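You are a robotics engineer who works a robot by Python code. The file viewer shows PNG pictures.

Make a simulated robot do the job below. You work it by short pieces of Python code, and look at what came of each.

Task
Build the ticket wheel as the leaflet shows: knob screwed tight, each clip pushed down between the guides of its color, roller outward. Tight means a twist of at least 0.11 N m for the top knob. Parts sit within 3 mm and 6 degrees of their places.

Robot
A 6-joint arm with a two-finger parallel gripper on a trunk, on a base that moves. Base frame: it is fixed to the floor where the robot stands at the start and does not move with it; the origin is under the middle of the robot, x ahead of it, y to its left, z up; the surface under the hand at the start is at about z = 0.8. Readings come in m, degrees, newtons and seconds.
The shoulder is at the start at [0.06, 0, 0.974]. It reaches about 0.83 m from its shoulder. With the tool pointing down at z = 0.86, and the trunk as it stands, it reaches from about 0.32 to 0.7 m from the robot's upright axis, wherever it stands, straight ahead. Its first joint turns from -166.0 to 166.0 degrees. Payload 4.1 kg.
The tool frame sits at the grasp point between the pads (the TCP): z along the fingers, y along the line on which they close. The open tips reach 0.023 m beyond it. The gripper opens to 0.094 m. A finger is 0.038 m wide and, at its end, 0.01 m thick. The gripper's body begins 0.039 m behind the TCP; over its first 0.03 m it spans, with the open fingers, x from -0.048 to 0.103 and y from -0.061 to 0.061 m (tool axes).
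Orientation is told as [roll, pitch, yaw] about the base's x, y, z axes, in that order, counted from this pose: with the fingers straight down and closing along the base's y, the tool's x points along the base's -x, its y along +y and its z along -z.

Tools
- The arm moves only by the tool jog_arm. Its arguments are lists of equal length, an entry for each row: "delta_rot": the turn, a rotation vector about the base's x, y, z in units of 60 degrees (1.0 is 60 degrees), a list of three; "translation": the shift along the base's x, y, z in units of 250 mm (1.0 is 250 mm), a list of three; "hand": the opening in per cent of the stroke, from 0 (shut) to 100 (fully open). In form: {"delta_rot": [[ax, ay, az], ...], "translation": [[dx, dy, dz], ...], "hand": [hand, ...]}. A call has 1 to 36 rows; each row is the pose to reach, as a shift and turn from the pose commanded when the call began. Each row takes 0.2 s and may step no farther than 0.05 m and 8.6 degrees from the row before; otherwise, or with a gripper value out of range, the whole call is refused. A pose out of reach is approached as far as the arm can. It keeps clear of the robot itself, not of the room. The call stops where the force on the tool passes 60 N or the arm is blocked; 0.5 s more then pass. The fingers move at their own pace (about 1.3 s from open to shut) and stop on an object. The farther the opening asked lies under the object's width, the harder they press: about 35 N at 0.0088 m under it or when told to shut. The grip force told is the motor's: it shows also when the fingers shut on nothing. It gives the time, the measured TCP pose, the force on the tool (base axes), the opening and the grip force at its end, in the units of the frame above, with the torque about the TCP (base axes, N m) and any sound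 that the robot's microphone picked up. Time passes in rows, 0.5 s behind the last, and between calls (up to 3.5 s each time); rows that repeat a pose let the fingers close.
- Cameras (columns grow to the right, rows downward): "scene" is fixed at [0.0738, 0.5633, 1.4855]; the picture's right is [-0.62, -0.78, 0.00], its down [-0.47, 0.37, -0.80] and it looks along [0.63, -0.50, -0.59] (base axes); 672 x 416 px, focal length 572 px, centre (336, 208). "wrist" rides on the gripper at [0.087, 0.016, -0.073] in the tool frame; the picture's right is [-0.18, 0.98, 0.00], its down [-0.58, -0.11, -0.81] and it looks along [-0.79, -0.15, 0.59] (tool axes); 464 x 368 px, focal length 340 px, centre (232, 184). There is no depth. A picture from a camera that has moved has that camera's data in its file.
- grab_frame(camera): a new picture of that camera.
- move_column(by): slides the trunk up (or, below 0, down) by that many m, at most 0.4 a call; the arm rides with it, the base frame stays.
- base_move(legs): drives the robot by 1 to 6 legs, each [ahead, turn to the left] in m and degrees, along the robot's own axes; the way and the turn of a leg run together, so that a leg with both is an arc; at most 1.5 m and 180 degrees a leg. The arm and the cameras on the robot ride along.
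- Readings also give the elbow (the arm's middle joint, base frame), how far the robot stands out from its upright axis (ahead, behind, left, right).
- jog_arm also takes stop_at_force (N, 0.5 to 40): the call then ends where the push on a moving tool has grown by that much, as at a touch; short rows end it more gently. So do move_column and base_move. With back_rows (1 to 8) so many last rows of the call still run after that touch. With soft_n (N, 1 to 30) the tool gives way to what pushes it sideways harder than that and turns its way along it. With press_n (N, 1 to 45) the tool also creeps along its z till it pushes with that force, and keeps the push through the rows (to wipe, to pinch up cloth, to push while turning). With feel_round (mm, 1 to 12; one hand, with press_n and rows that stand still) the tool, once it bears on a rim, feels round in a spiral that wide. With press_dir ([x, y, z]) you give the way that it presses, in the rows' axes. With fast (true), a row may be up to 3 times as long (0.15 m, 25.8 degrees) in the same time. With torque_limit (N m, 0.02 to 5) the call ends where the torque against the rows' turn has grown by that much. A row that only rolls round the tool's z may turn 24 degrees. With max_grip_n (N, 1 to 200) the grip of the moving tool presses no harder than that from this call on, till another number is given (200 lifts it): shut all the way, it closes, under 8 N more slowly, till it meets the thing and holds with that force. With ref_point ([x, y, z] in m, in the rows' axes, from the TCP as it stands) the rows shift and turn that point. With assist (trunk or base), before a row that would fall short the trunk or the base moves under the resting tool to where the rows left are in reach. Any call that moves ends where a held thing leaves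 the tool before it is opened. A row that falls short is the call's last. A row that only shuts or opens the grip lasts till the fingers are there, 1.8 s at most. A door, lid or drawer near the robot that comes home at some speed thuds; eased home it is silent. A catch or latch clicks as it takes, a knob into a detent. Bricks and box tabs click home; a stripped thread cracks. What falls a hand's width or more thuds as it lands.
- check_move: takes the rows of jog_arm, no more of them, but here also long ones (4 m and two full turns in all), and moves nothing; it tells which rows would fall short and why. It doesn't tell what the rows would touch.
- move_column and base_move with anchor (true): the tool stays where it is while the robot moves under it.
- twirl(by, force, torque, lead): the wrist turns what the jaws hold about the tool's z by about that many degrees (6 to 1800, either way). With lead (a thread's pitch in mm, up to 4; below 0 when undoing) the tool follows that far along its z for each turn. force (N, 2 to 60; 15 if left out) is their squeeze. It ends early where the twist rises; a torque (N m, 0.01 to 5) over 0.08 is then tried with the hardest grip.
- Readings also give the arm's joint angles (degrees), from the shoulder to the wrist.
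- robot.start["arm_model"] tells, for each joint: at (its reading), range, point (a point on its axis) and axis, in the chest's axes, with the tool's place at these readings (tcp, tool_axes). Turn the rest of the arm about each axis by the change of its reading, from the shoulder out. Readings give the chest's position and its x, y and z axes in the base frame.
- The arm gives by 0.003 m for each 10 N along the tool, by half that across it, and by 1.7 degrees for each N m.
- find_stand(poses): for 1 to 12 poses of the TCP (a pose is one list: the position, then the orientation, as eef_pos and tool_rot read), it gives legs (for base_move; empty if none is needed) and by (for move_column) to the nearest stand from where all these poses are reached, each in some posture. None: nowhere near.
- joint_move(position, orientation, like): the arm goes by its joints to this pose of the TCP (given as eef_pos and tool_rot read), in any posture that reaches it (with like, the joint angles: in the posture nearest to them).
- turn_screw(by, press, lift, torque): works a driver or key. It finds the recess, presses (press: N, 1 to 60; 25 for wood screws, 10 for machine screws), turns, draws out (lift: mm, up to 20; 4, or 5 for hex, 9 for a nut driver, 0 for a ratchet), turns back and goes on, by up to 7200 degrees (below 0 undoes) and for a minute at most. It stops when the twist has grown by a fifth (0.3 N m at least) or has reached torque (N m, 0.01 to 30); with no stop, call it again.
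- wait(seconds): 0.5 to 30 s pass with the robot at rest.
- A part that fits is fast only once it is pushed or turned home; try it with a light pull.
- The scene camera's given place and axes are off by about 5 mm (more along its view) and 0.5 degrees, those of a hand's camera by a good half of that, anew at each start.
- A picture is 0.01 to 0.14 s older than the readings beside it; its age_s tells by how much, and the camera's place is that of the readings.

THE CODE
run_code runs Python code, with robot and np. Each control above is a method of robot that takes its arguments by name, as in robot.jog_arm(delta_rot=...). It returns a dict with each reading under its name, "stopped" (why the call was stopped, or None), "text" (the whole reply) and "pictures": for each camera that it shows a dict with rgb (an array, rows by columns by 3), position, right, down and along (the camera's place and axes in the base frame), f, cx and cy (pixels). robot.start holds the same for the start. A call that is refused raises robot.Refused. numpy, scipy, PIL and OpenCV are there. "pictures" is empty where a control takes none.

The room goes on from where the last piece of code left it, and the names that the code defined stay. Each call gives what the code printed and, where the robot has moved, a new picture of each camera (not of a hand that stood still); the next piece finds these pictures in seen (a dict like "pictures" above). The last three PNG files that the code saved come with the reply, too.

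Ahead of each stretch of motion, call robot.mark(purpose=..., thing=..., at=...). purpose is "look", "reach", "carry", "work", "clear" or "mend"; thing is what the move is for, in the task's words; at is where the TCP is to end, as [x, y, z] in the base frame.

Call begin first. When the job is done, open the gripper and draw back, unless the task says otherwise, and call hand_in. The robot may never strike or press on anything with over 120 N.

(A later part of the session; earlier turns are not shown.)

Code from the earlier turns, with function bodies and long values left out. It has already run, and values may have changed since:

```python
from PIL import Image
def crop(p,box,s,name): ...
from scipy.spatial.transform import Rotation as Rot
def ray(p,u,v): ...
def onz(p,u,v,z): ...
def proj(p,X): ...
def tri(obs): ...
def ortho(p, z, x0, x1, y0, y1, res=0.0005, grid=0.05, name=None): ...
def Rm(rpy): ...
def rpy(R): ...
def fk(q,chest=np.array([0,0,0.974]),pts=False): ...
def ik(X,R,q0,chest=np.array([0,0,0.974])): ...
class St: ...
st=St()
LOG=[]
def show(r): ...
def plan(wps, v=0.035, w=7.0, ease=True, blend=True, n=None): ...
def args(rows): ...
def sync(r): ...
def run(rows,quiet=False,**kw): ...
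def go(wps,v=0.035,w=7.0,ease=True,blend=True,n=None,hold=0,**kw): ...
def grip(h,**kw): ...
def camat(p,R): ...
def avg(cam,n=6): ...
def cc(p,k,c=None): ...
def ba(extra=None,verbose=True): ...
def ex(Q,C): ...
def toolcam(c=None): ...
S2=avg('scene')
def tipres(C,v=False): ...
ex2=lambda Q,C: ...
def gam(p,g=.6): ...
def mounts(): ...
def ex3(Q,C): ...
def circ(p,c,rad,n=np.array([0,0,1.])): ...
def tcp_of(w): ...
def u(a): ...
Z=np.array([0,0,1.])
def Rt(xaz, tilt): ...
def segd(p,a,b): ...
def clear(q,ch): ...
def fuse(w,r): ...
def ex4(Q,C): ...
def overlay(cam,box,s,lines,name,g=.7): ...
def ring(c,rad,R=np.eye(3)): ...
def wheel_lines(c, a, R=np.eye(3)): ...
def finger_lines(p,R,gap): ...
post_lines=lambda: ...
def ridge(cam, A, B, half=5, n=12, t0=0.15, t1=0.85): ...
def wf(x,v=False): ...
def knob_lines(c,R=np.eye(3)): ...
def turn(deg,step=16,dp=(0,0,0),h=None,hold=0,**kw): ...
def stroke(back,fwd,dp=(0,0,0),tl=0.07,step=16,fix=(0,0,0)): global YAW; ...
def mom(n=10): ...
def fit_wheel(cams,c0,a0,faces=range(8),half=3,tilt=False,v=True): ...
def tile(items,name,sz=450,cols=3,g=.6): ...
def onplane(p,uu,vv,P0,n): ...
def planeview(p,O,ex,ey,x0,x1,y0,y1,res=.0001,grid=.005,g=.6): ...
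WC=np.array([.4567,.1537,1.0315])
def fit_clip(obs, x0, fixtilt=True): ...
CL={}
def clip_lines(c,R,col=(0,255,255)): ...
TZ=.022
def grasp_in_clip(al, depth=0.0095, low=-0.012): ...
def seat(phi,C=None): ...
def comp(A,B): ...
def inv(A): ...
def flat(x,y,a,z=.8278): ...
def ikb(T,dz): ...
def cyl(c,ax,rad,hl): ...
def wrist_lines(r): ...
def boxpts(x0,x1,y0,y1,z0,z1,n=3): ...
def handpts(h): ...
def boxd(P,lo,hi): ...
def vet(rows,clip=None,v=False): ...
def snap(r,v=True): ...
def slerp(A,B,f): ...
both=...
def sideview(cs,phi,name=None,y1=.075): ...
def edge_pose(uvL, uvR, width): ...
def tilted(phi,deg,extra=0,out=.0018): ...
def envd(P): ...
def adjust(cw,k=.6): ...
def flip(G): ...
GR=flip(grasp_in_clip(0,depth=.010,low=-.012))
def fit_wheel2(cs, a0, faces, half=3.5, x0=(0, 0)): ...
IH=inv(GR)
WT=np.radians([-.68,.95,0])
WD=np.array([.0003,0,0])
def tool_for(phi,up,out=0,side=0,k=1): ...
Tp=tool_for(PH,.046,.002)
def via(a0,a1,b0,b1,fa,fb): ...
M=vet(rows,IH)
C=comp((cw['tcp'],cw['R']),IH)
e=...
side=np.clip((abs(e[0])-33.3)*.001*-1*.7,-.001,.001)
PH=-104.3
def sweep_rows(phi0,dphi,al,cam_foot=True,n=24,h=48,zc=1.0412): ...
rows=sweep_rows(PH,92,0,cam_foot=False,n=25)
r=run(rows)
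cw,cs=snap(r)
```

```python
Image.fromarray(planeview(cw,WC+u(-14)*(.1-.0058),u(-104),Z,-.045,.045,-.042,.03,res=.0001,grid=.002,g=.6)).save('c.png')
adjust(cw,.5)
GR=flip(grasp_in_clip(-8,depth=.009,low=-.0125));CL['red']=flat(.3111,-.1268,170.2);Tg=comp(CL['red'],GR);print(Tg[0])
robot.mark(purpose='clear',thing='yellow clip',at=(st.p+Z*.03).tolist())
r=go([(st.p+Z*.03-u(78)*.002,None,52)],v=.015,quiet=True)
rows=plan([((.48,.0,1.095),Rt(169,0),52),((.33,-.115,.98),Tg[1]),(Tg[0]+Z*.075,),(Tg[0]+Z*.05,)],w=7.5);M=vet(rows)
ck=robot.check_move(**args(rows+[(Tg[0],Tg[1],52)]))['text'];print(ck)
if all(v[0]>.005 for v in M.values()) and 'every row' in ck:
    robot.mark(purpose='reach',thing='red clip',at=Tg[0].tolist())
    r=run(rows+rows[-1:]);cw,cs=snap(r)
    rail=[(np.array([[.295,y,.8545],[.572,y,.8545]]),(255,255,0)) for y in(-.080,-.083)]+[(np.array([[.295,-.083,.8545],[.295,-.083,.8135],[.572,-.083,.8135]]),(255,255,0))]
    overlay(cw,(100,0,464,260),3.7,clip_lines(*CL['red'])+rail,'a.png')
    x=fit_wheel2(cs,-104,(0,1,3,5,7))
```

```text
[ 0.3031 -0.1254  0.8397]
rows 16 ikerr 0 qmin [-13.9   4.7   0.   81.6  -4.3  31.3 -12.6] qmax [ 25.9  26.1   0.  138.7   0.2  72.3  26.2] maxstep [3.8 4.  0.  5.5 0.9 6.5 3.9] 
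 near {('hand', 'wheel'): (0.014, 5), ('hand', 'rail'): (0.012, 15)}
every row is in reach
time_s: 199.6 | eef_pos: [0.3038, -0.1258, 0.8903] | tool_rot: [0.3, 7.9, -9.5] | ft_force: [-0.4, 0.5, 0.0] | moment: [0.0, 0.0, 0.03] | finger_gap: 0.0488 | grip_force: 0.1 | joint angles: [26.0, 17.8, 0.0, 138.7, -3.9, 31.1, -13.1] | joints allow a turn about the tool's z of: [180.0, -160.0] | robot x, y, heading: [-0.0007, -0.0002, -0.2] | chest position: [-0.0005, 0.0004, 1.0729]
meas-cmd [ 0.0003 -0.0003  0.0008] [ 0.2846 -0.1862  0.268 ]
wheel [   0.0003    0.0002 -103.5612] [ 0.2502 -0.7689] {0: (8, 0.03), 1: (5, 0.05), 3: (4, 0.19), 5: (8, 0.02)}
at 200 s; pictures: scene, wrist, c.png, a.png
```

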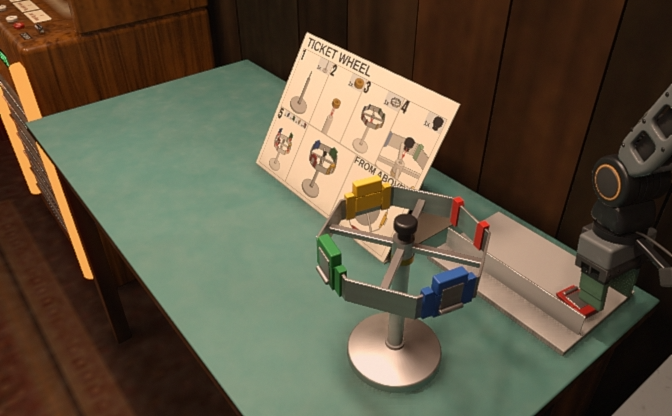

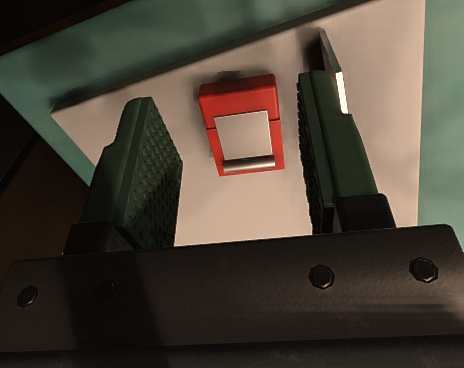

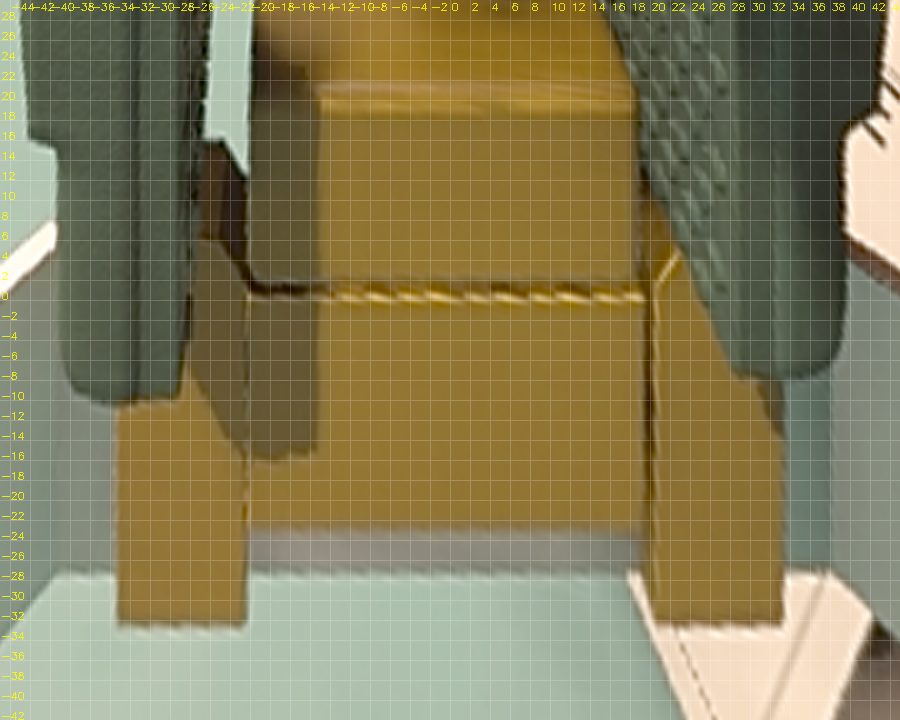

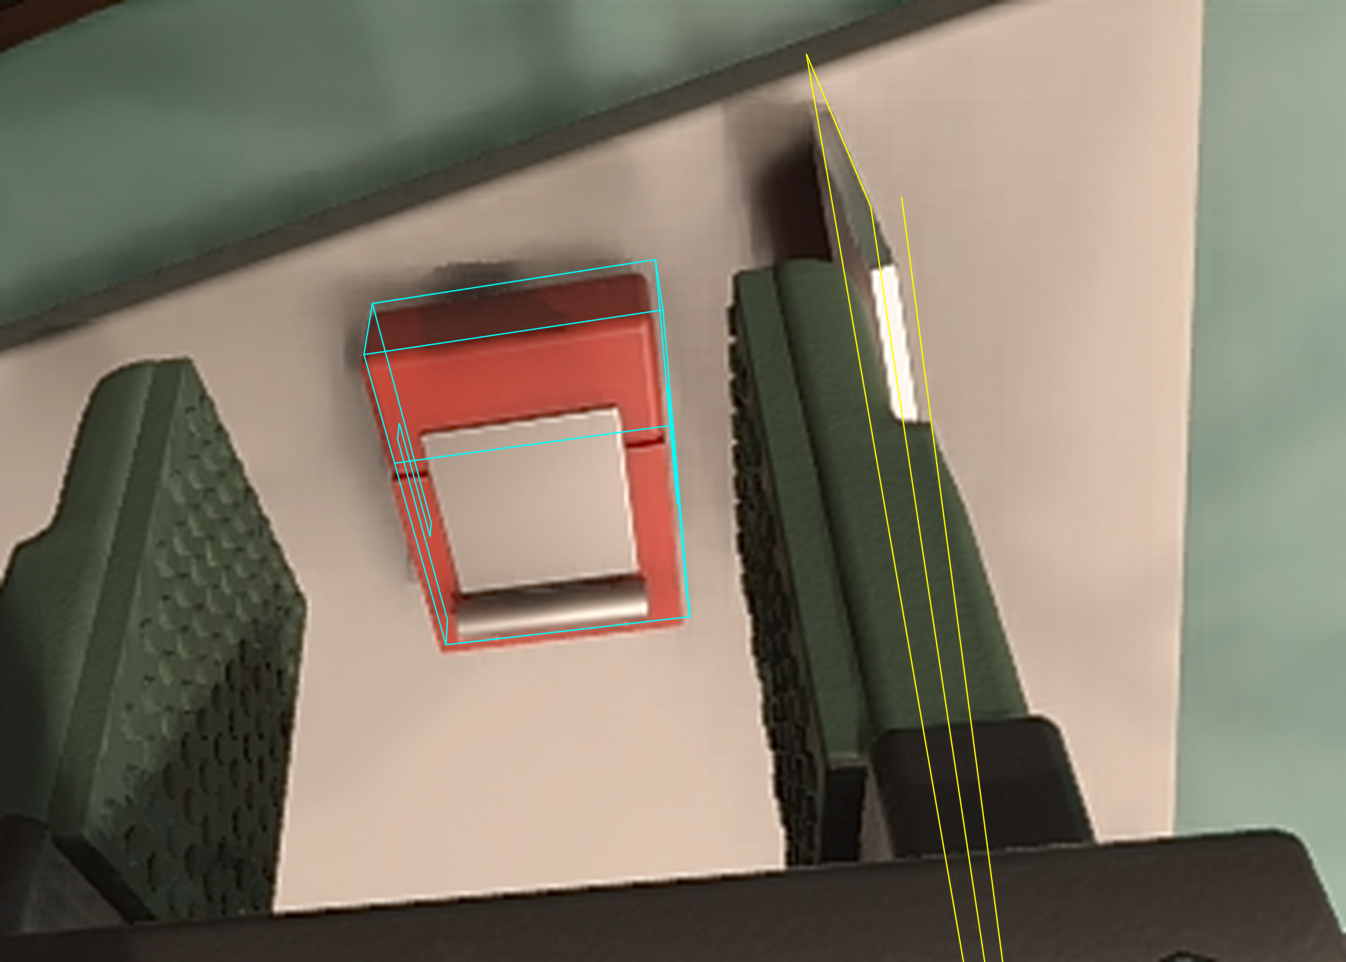

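```python
adjust(cw,.5);CL['red']=flat(.3124,-.1278,170.3);Tg=comp(CL['red'],GR)
r=go([(Tg[0]+Z*.035-u(80)*.0005,Tg[1],48.5),(Tg[0],)],v=.012,quiet=True)
r=grip(0);cw,cs=snap(r)
overlay(cw,(60,0,400,260),3.8,clip_lines(*comp((cw['tcp'],cw['R']),inv(GR)))+finger_lines(cw['tcp'],cw['R'],r['finger_gap']),'a.png',g=.5)
cs=cc(avg('scene',12),'s');x=fit_wheel2(cs,-104,(0,1,3,5,7))
Rq=Rot.from_rotvec([x[3],x[4],0]).as_matrix()
overlay(cs,(310,160,500,330),7,wheel_lines(np.r_[WC[:2]+x[:2],1.016]-Rq@Z*.018,x[2],Rq),'b.png')
```

```text
time_s: 202.4 | eef_pos: [0.3046, -0.1276, 0.8387] | tool_rot: [-0.2, 7.9, -9.8] | ft_force: [-0.5, -0.5, 0.4] | mean force: [0.15, 0.32, 0.0] | moment: [-0.03, -0.03, 0.0] | finger_gap: 0.0388 | grip_force: 35.0 | joint angles: [25.8, 28.2, 0.0, 137.2, -6.3, 22.3, -9.9] | joints allow a turn about the tool's z of: [180.0, -160.0] | robot x, y, heading: [-0.0007, -0.0002, -0.2] | chest position: [-0.0003, 0.0003, 1.0728]
meas-cmd [ 0.0003 -0.0008 -0.0002] [-0.1858  0.0018 -0.0639]
wheel [   0.0003    0.0002 -103.5625] [ 0.2566 -0.785 ] {0: (8, 0.03), 1: (5, 0.03), 3: (4, 0.2), 5: (8, 0.02)}
at 202 s; pictures: scene, wrist, a.png, b.png
```

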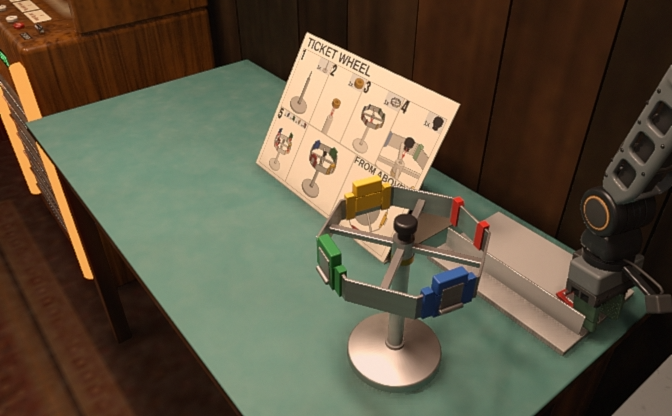

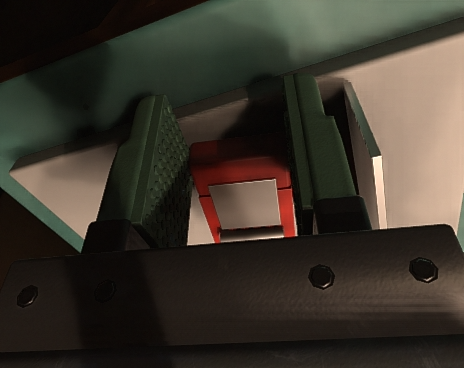

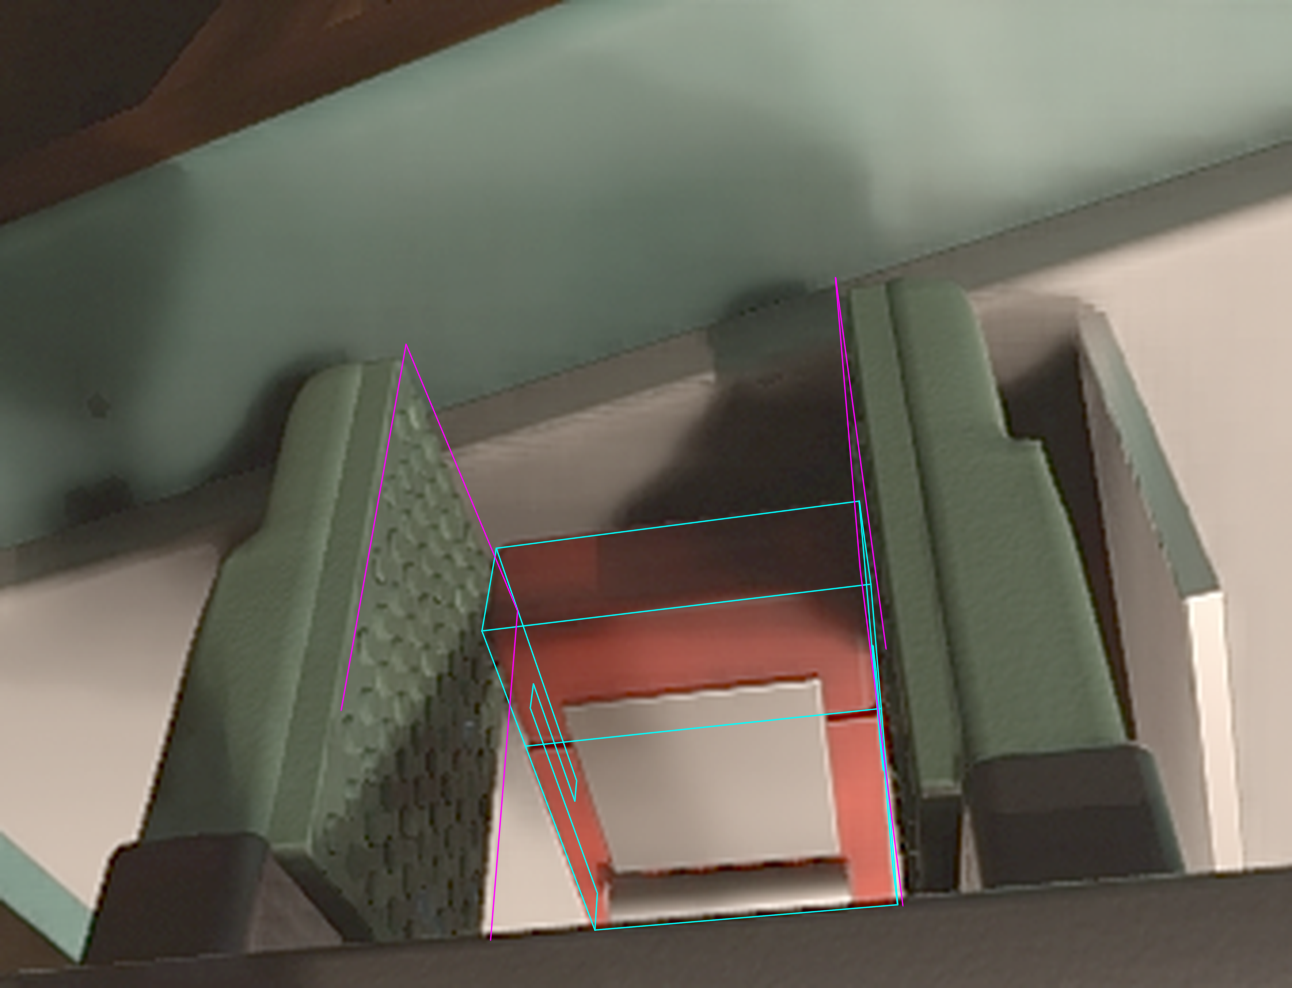

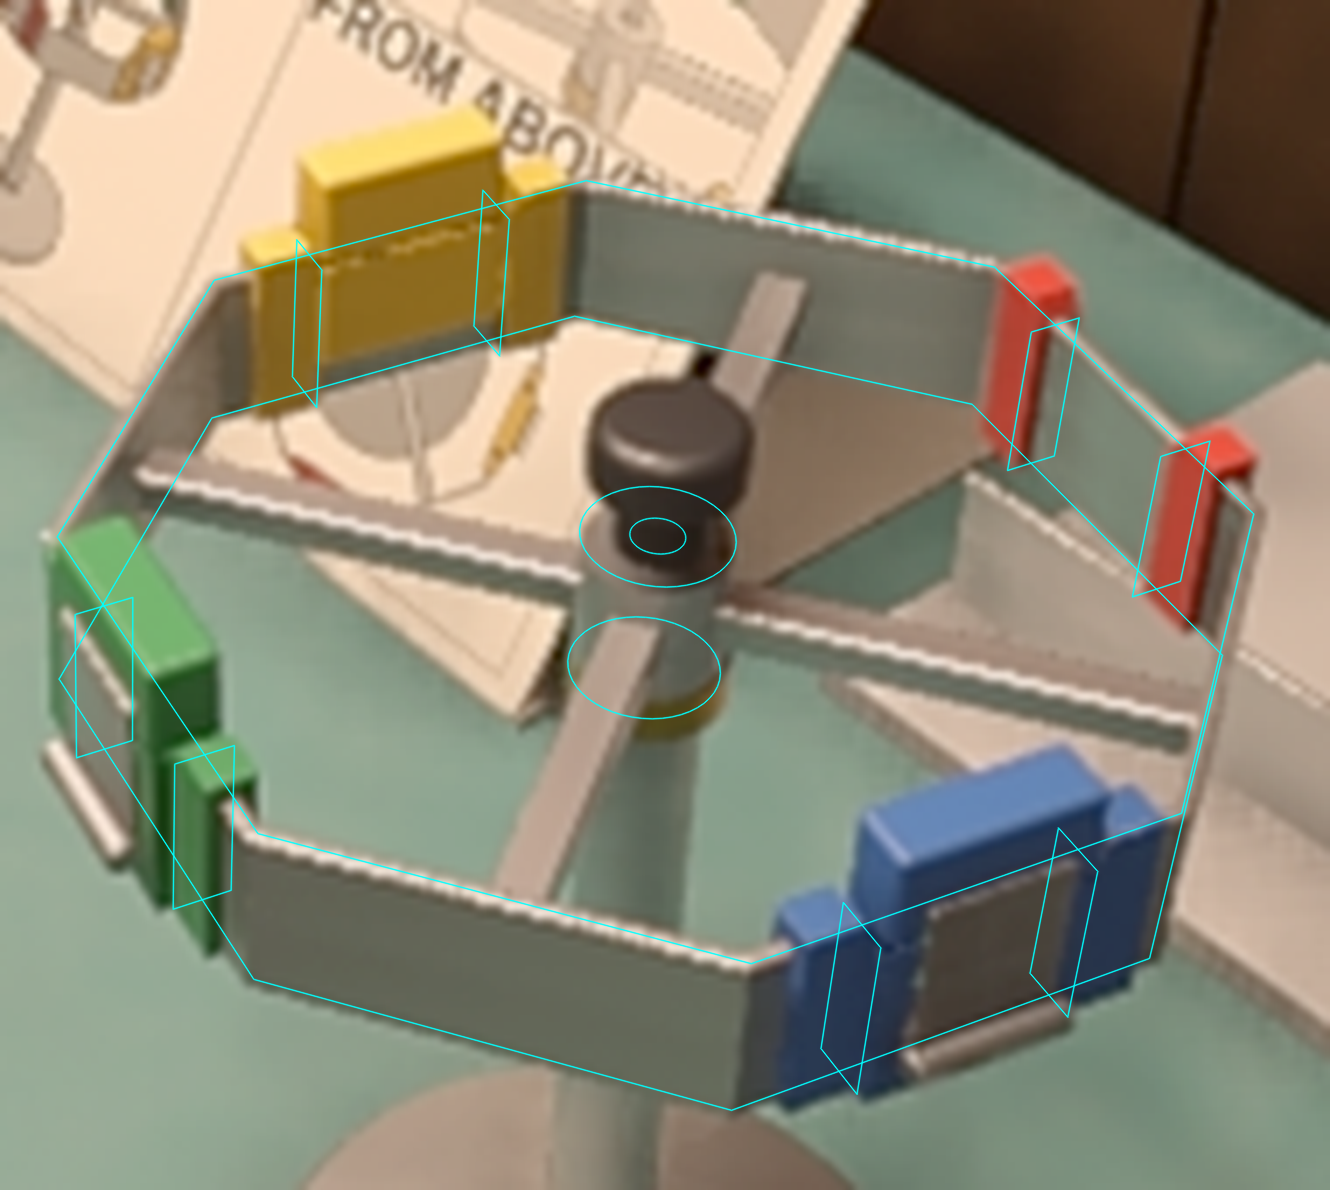

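```python
adjust(cw,.4);IH=inv(GR);PH=-104.0;WT=np.radians([0,-.3,0]);WD=np.array([.0001,0,0])
Tp=tool_for(PH,.046,.002)
a0,a1=170.3,PH+180
rows=plan([(st.p+Z*.055,via(a0,a1,8,98,.0,0)),((.35,-.115,.98),via(a0,a1,8,98,.35,.2)),((.415,-.03,1.09),via(a0,a1,8,98,.9,.83)),(Tp[0]+Z*.012+u(PH)*.006,Tp[1]),(Tp[0],)],w=7.8);M=vet(rows,IH)
if all(v[0]>.005 or v[1]<3 or v[1]>len(rows)-5 for v in M.values()):
    robot.mark(purpose='carry',thing='red clip to the red guides',at=tool_for(PH,0)[0].tolist())
    r=run(rows+rows[-1:]);cw,cs=snap(r);both(cw,cs);sideview(cs,PH,'c.png')
```

```text
rows 21 ikerr 0 qmin [ 22.5  16.3   0.  111.5  -5.7  24.4 -11.9] qmax [ 31.3  25.7   0.  138.2  86.8 101.8  35.1] maxstep [3.2 4.8 0.  4.3 9.2 8.3 5.5] 
 near {('hand', 'rail'): (0.007, 1), ('hand', 'tray'): (0.012, 0), ('clip', 'rail'): (0.025, 0), ('clip', 'tray'): (0.012, 0), ('arm', 'wall'): (0.017, 14), ('clip', 'wheel'): (0.0, 19)}
time_s: 207.2 | eef_pos: [0.4251, 0.0349, 1.1031] | tool_rot: [177.0, 81.7, 72.9] | ft_force: [0.3, 0.0, -0.7] | moment: [-0.06, 0.02, 0.01] | finger_gap: 0.0388 | grip_force: 34.4 | joint angles: [22.6, 21.9, 0.0, 127.8, 86.8, 101.4, 30.1] | joints allow a turn about the tool's z of: [140.0, -200.0] | robot x, y, heading: [-0.0007, -0.0002, -0.2] | chest position: [-0.0003, 0.0004, 1.0728]
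meas-cmd [-0.0023  0.0001  0.0011] [ 0.1966 -0.2039 -0.1661]
at 207 s; pictures: scene, wrist, a.png, b.png, c.png
```

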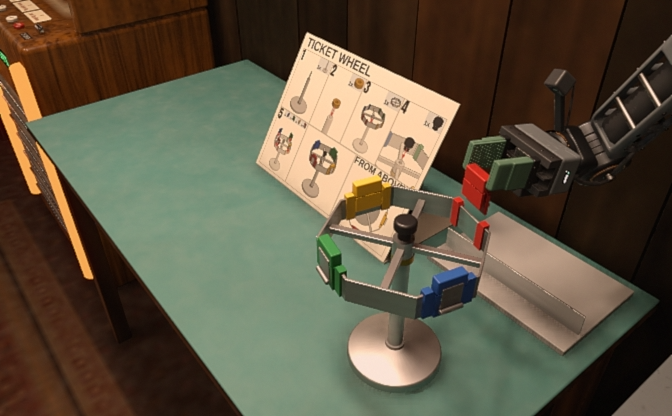

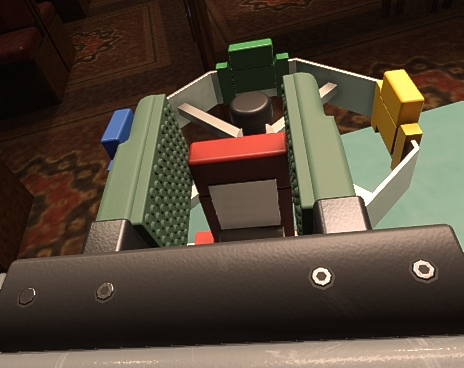

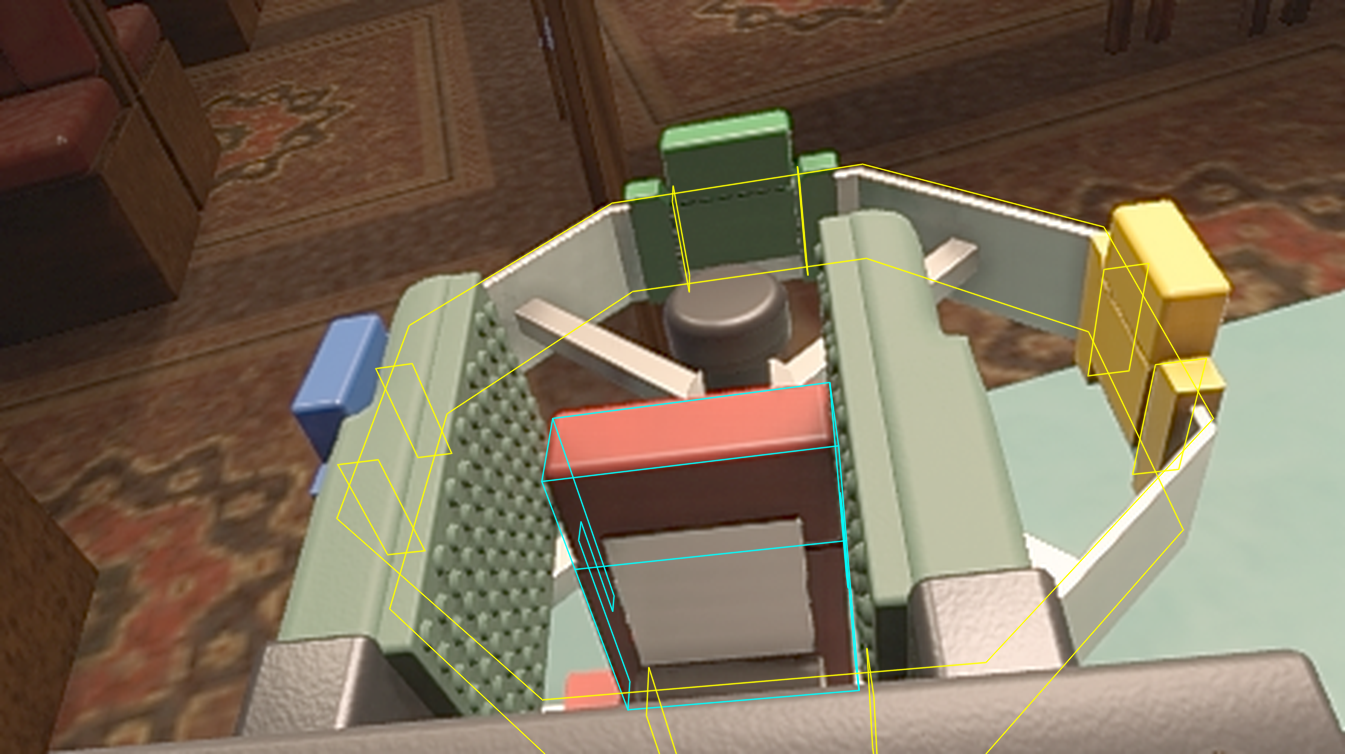

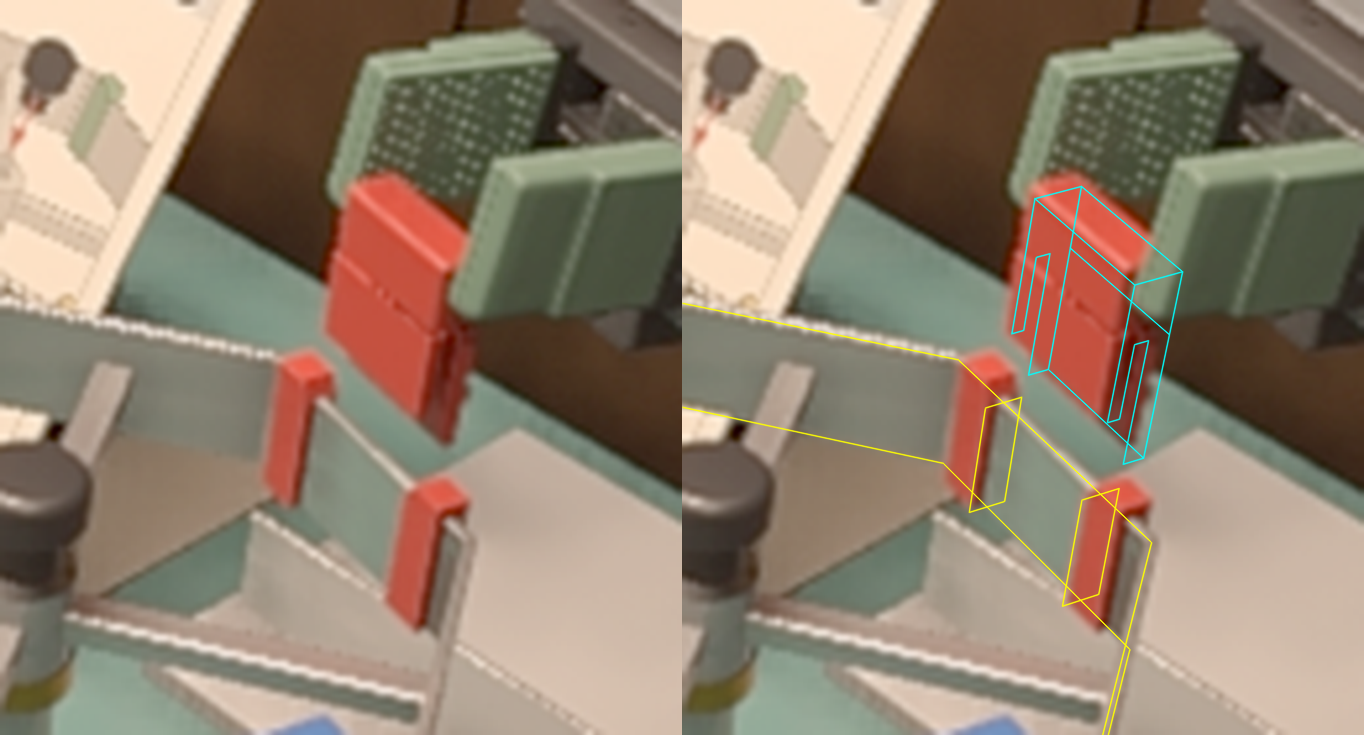

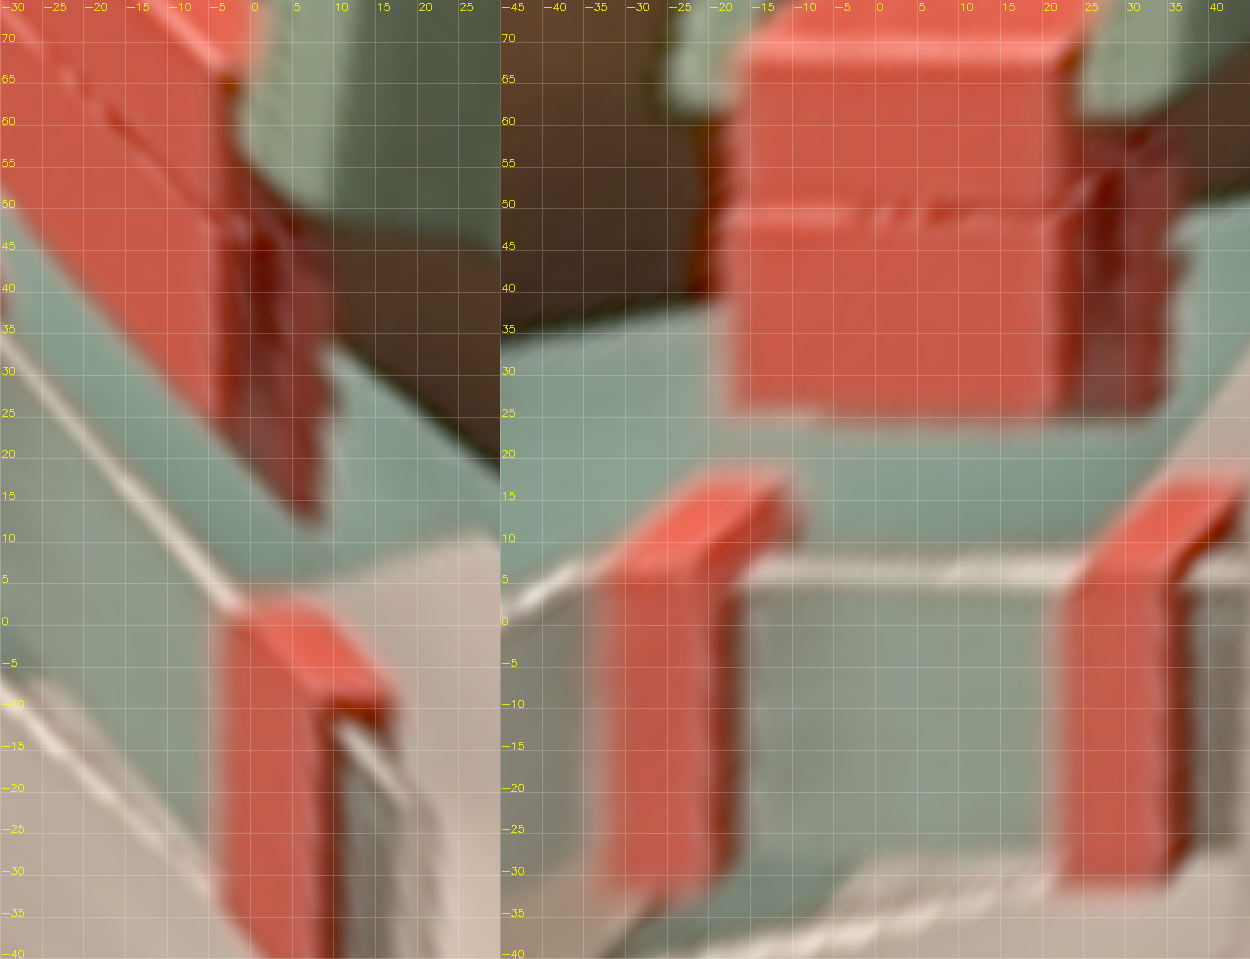

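```python
C=comp((cw['tcp'],cw['R']),IH)
X=onz(cw,566/2.9,674/2.9,1.0375);print(C[1].T@(X-C[0])*1000,C[1][:,0],u(PH+90))
S=seat(PH);print(S[1].T@(C[0]-C[1][:,2]*.05-S[0])*1000)
x=fit_wheel([(cs,(1,3,5),3),(cw,(1,3,5),6)],WC,PH,tilt=True)
crop(gam(cw),(175,205,255,255),14,'a.png')
```

```text
[ 33.1286 -11.1228 -57.8167] [-0.9696  0.2448 -0.0077] [ 0.9703 -0.2419  0.    ]
[ 2.1017  2.1957 -2.9894]
wheel [   0.4544    0.1512    1.031  -104.234 ] [-0.3253 -0.135 ] n 36 med 0.09735133439695087
at 207 s; pictures: a.png
```

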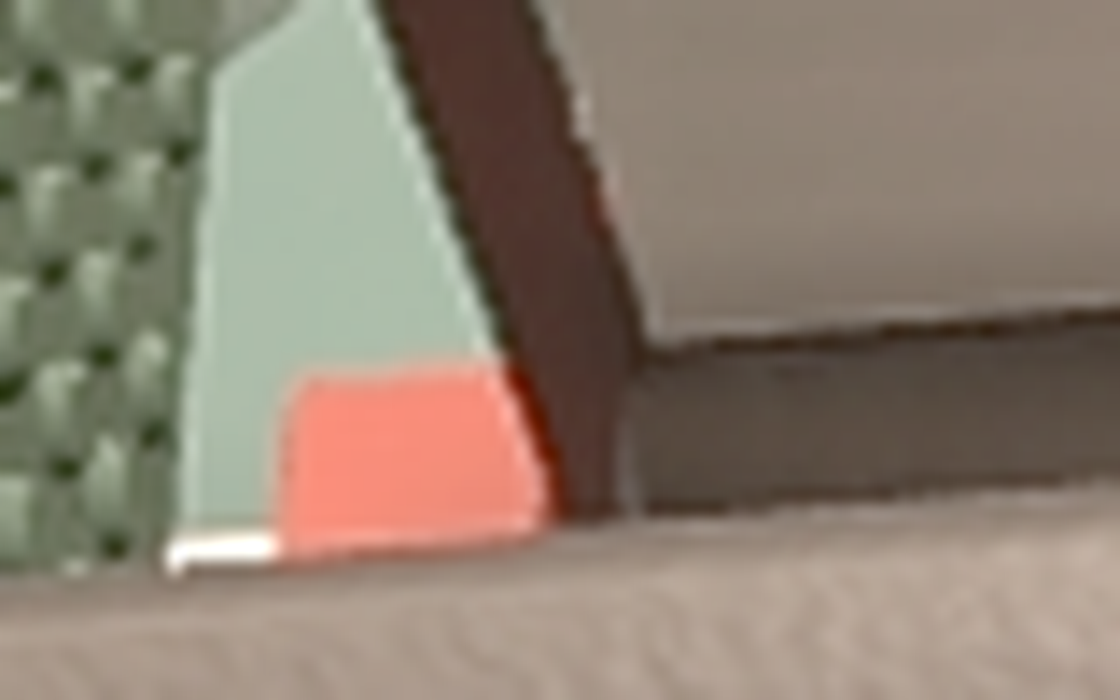

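```python
side=.0005
robot.mark(purpose='work',thing='red clip, push it home',at=tool_for(PH,0,.002)[0].tolist())
r=go([tool_for(PH,.028,.0014,side),tool_for(PH,.012,.0012,side),tool_for(PH,0,.0012,side),tool_for(PH,-.009,.0015,side)],v=.005,stop_at_force=7,hold=2)
cw,cs=snap(r);sideview(cs,PH,'b.png',y1=.06)
crop(gam(cw),(0,0,464,260),2.9,'a.png')
```

```text
STOPPED: stopped in row 14: the force on the tool changed by as much as was asked; the commanded pose now lies on the row's line, as far along as the tool got
time_s: 210.6 | eef_pos: [0.4283, 0.0342, 1.0523] | tool_rot: [177.2, 81.7, 73.4] | ft_force: [-1.1, -1.7, 1.9] | moment: [0.01, 0.03, 0.1] | finger_gap: 0.0388 | grip_force: 34.6 | joint angles: [22.4, 30.7, 0.0, 126.7, 85.3, 100.9, 22.4] | joints allow a turn about the tool's z of: [150.0, -190.0] | robot x, y, heading: [-0.0007, -0.0002, -0.2] | chest position: [-0.0005, 0.0001, 1.0728] | stopped in row 14: the force on the tool changed by as much as was asked; the commanded pose now lies on the row's line, as far along as the tool got
meas-cmd [-0.0004  0.0004  0.0002] [-0.0078 -0.0388 -0.107 ]
at 211 s; pictures: scene, wrist, b.png, a.png
```

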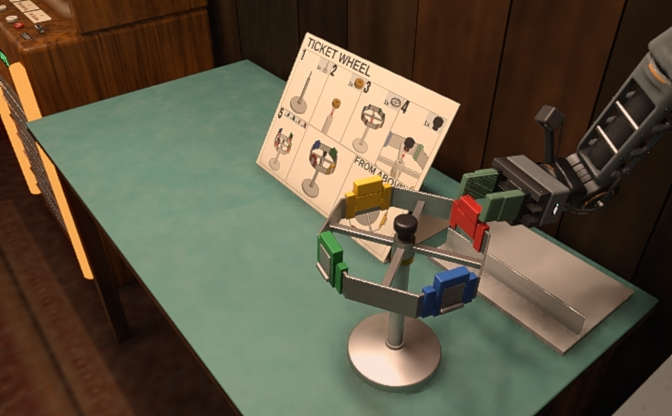

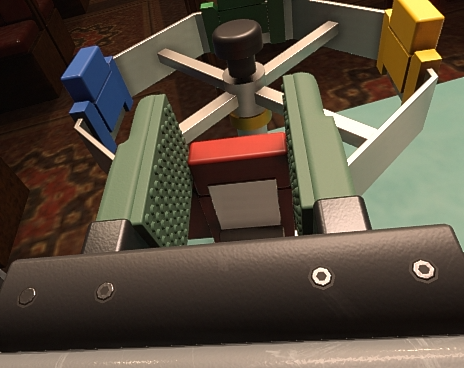

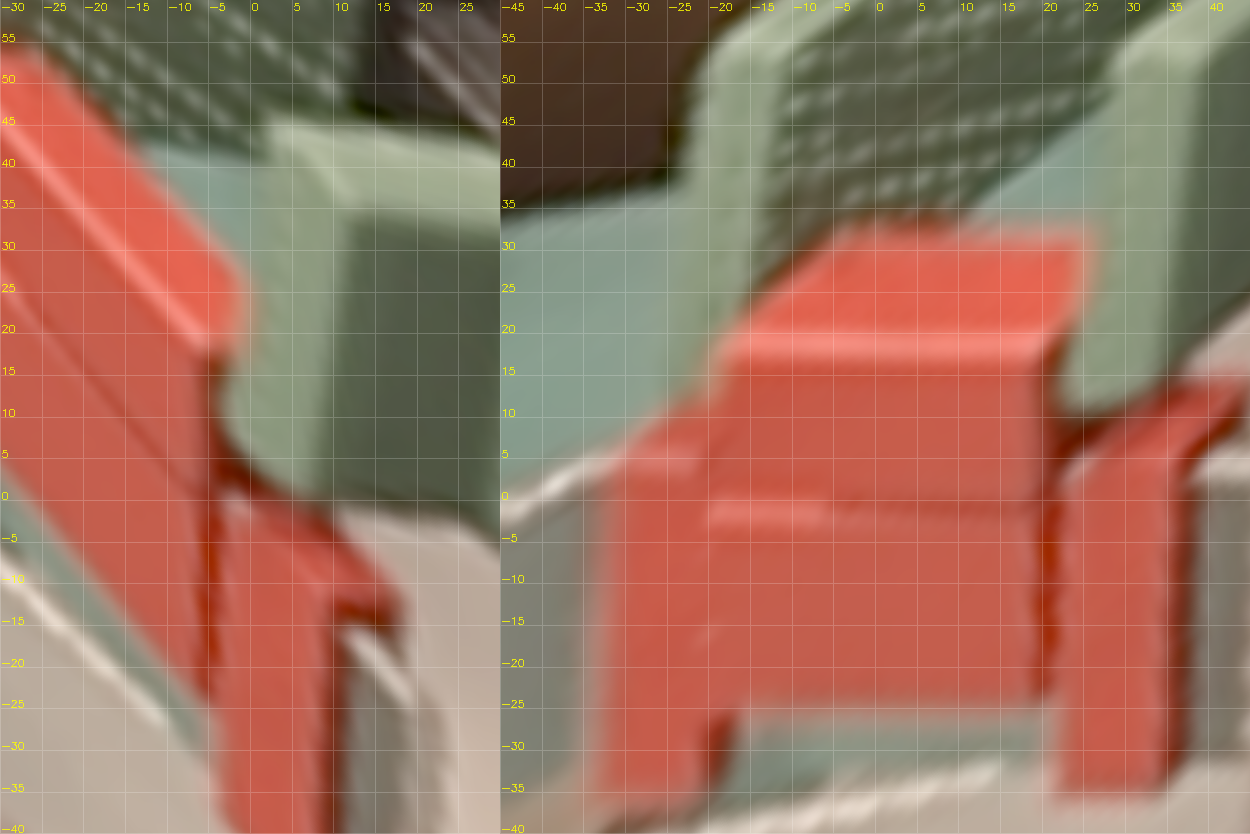

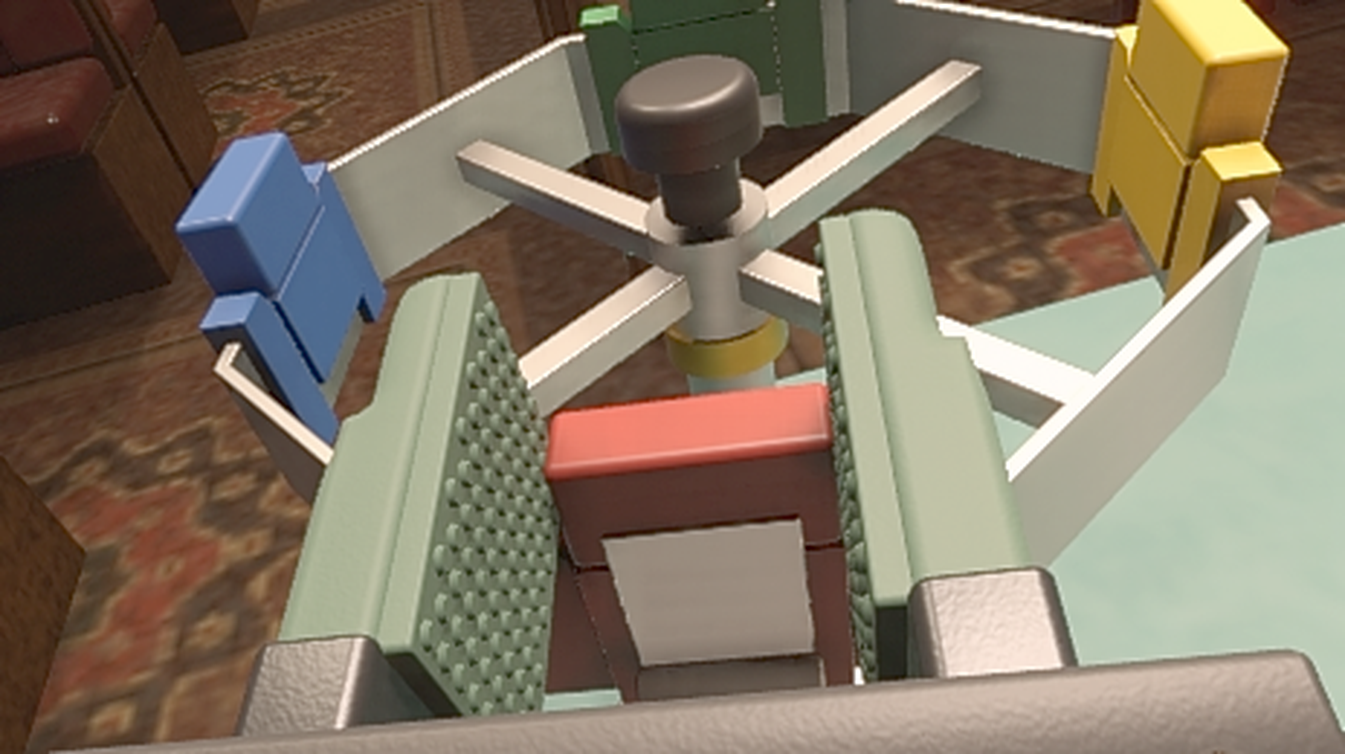

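```python
st.R=tool_for(PH,0)[1]
end=st.p+u(PH)*.06+Z*.075+u(PH+90)*.01
robot.mark(purpose='clear',thing='red clip and finished wheel',at=end.tolist())
r=go([(st.p+Z*.003,)],n=2,quiet=True);r=grip(56,quiet=True)
rows=plan([(st.p+u(PH)*.015+Z*.015,None,70),(end,None,100)],v=.025);vet(rows)
r=run(rows);cw,cs=snap(r)
crop(gam(cw,.7),(0,0,464,260),2.9,'a.png');crop(gam(cs,.7),(305,160,505,400),5,'b.png')
x=fit_wheel2(cs,-104,(1,3,5,7))
d=np.abs(cs['rgb'].astype(int)-S2['rgb']);crop(np.clip(d*3,0,255).astype(np.uint8),(180,10,672,416),2.5,'c.png')
print([l for q in LOG for l in q['text'].split('\n') if any(w in l.lower() for w in('sound','thud','click','crack','micro'))])
```

```text
rows 6 ikerr 0 qmin [ 23.5  21.2   0.  122.1  80.7 101.3  24.1] qmax [ 31.5  29.    0.  126.8  84.6 106.9  36.3] maxstep [2.2 2.3 0.  1.4 1.2 1.6 3.4] 
 near {('hand', 'wheel'): (0.0, 0)}
time_s: 213.7 | eef_pos: [0.4238, -0.0241, 1.129] | tool_rot: [177.1, 82.0, 73.2] | ft_force: [-0.2, -0.3, 0.5] | moment: [0.02, 0.01, -0.01] | finger_gap: 0.0916 | grip_force: 0.0 | joint angles: [31.2, 21.0, 0.0, 122.4, 80.8, 106.7, 36.1] | joints allow a turn about the tool's z of: [130.0, -200.0] | robot x, y, heading: [-0.0007, -0.0002, -0.2] | chest position: [-0.0004, 0.0004, 1.0728]
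meas-cmd [-0.001   0.0029  0.0017] [-0.0856 -0.0789  0.0116]
wheel [   0.0001    0.0002 -103.5207] [ 0.5498 -1.0452] {1: (5, 0.01), 3: (3, 0.08), 5: (8, 0.01)}
[]
at 214 s; pictures: scene, wrist, a.png, b.png, c.png
```

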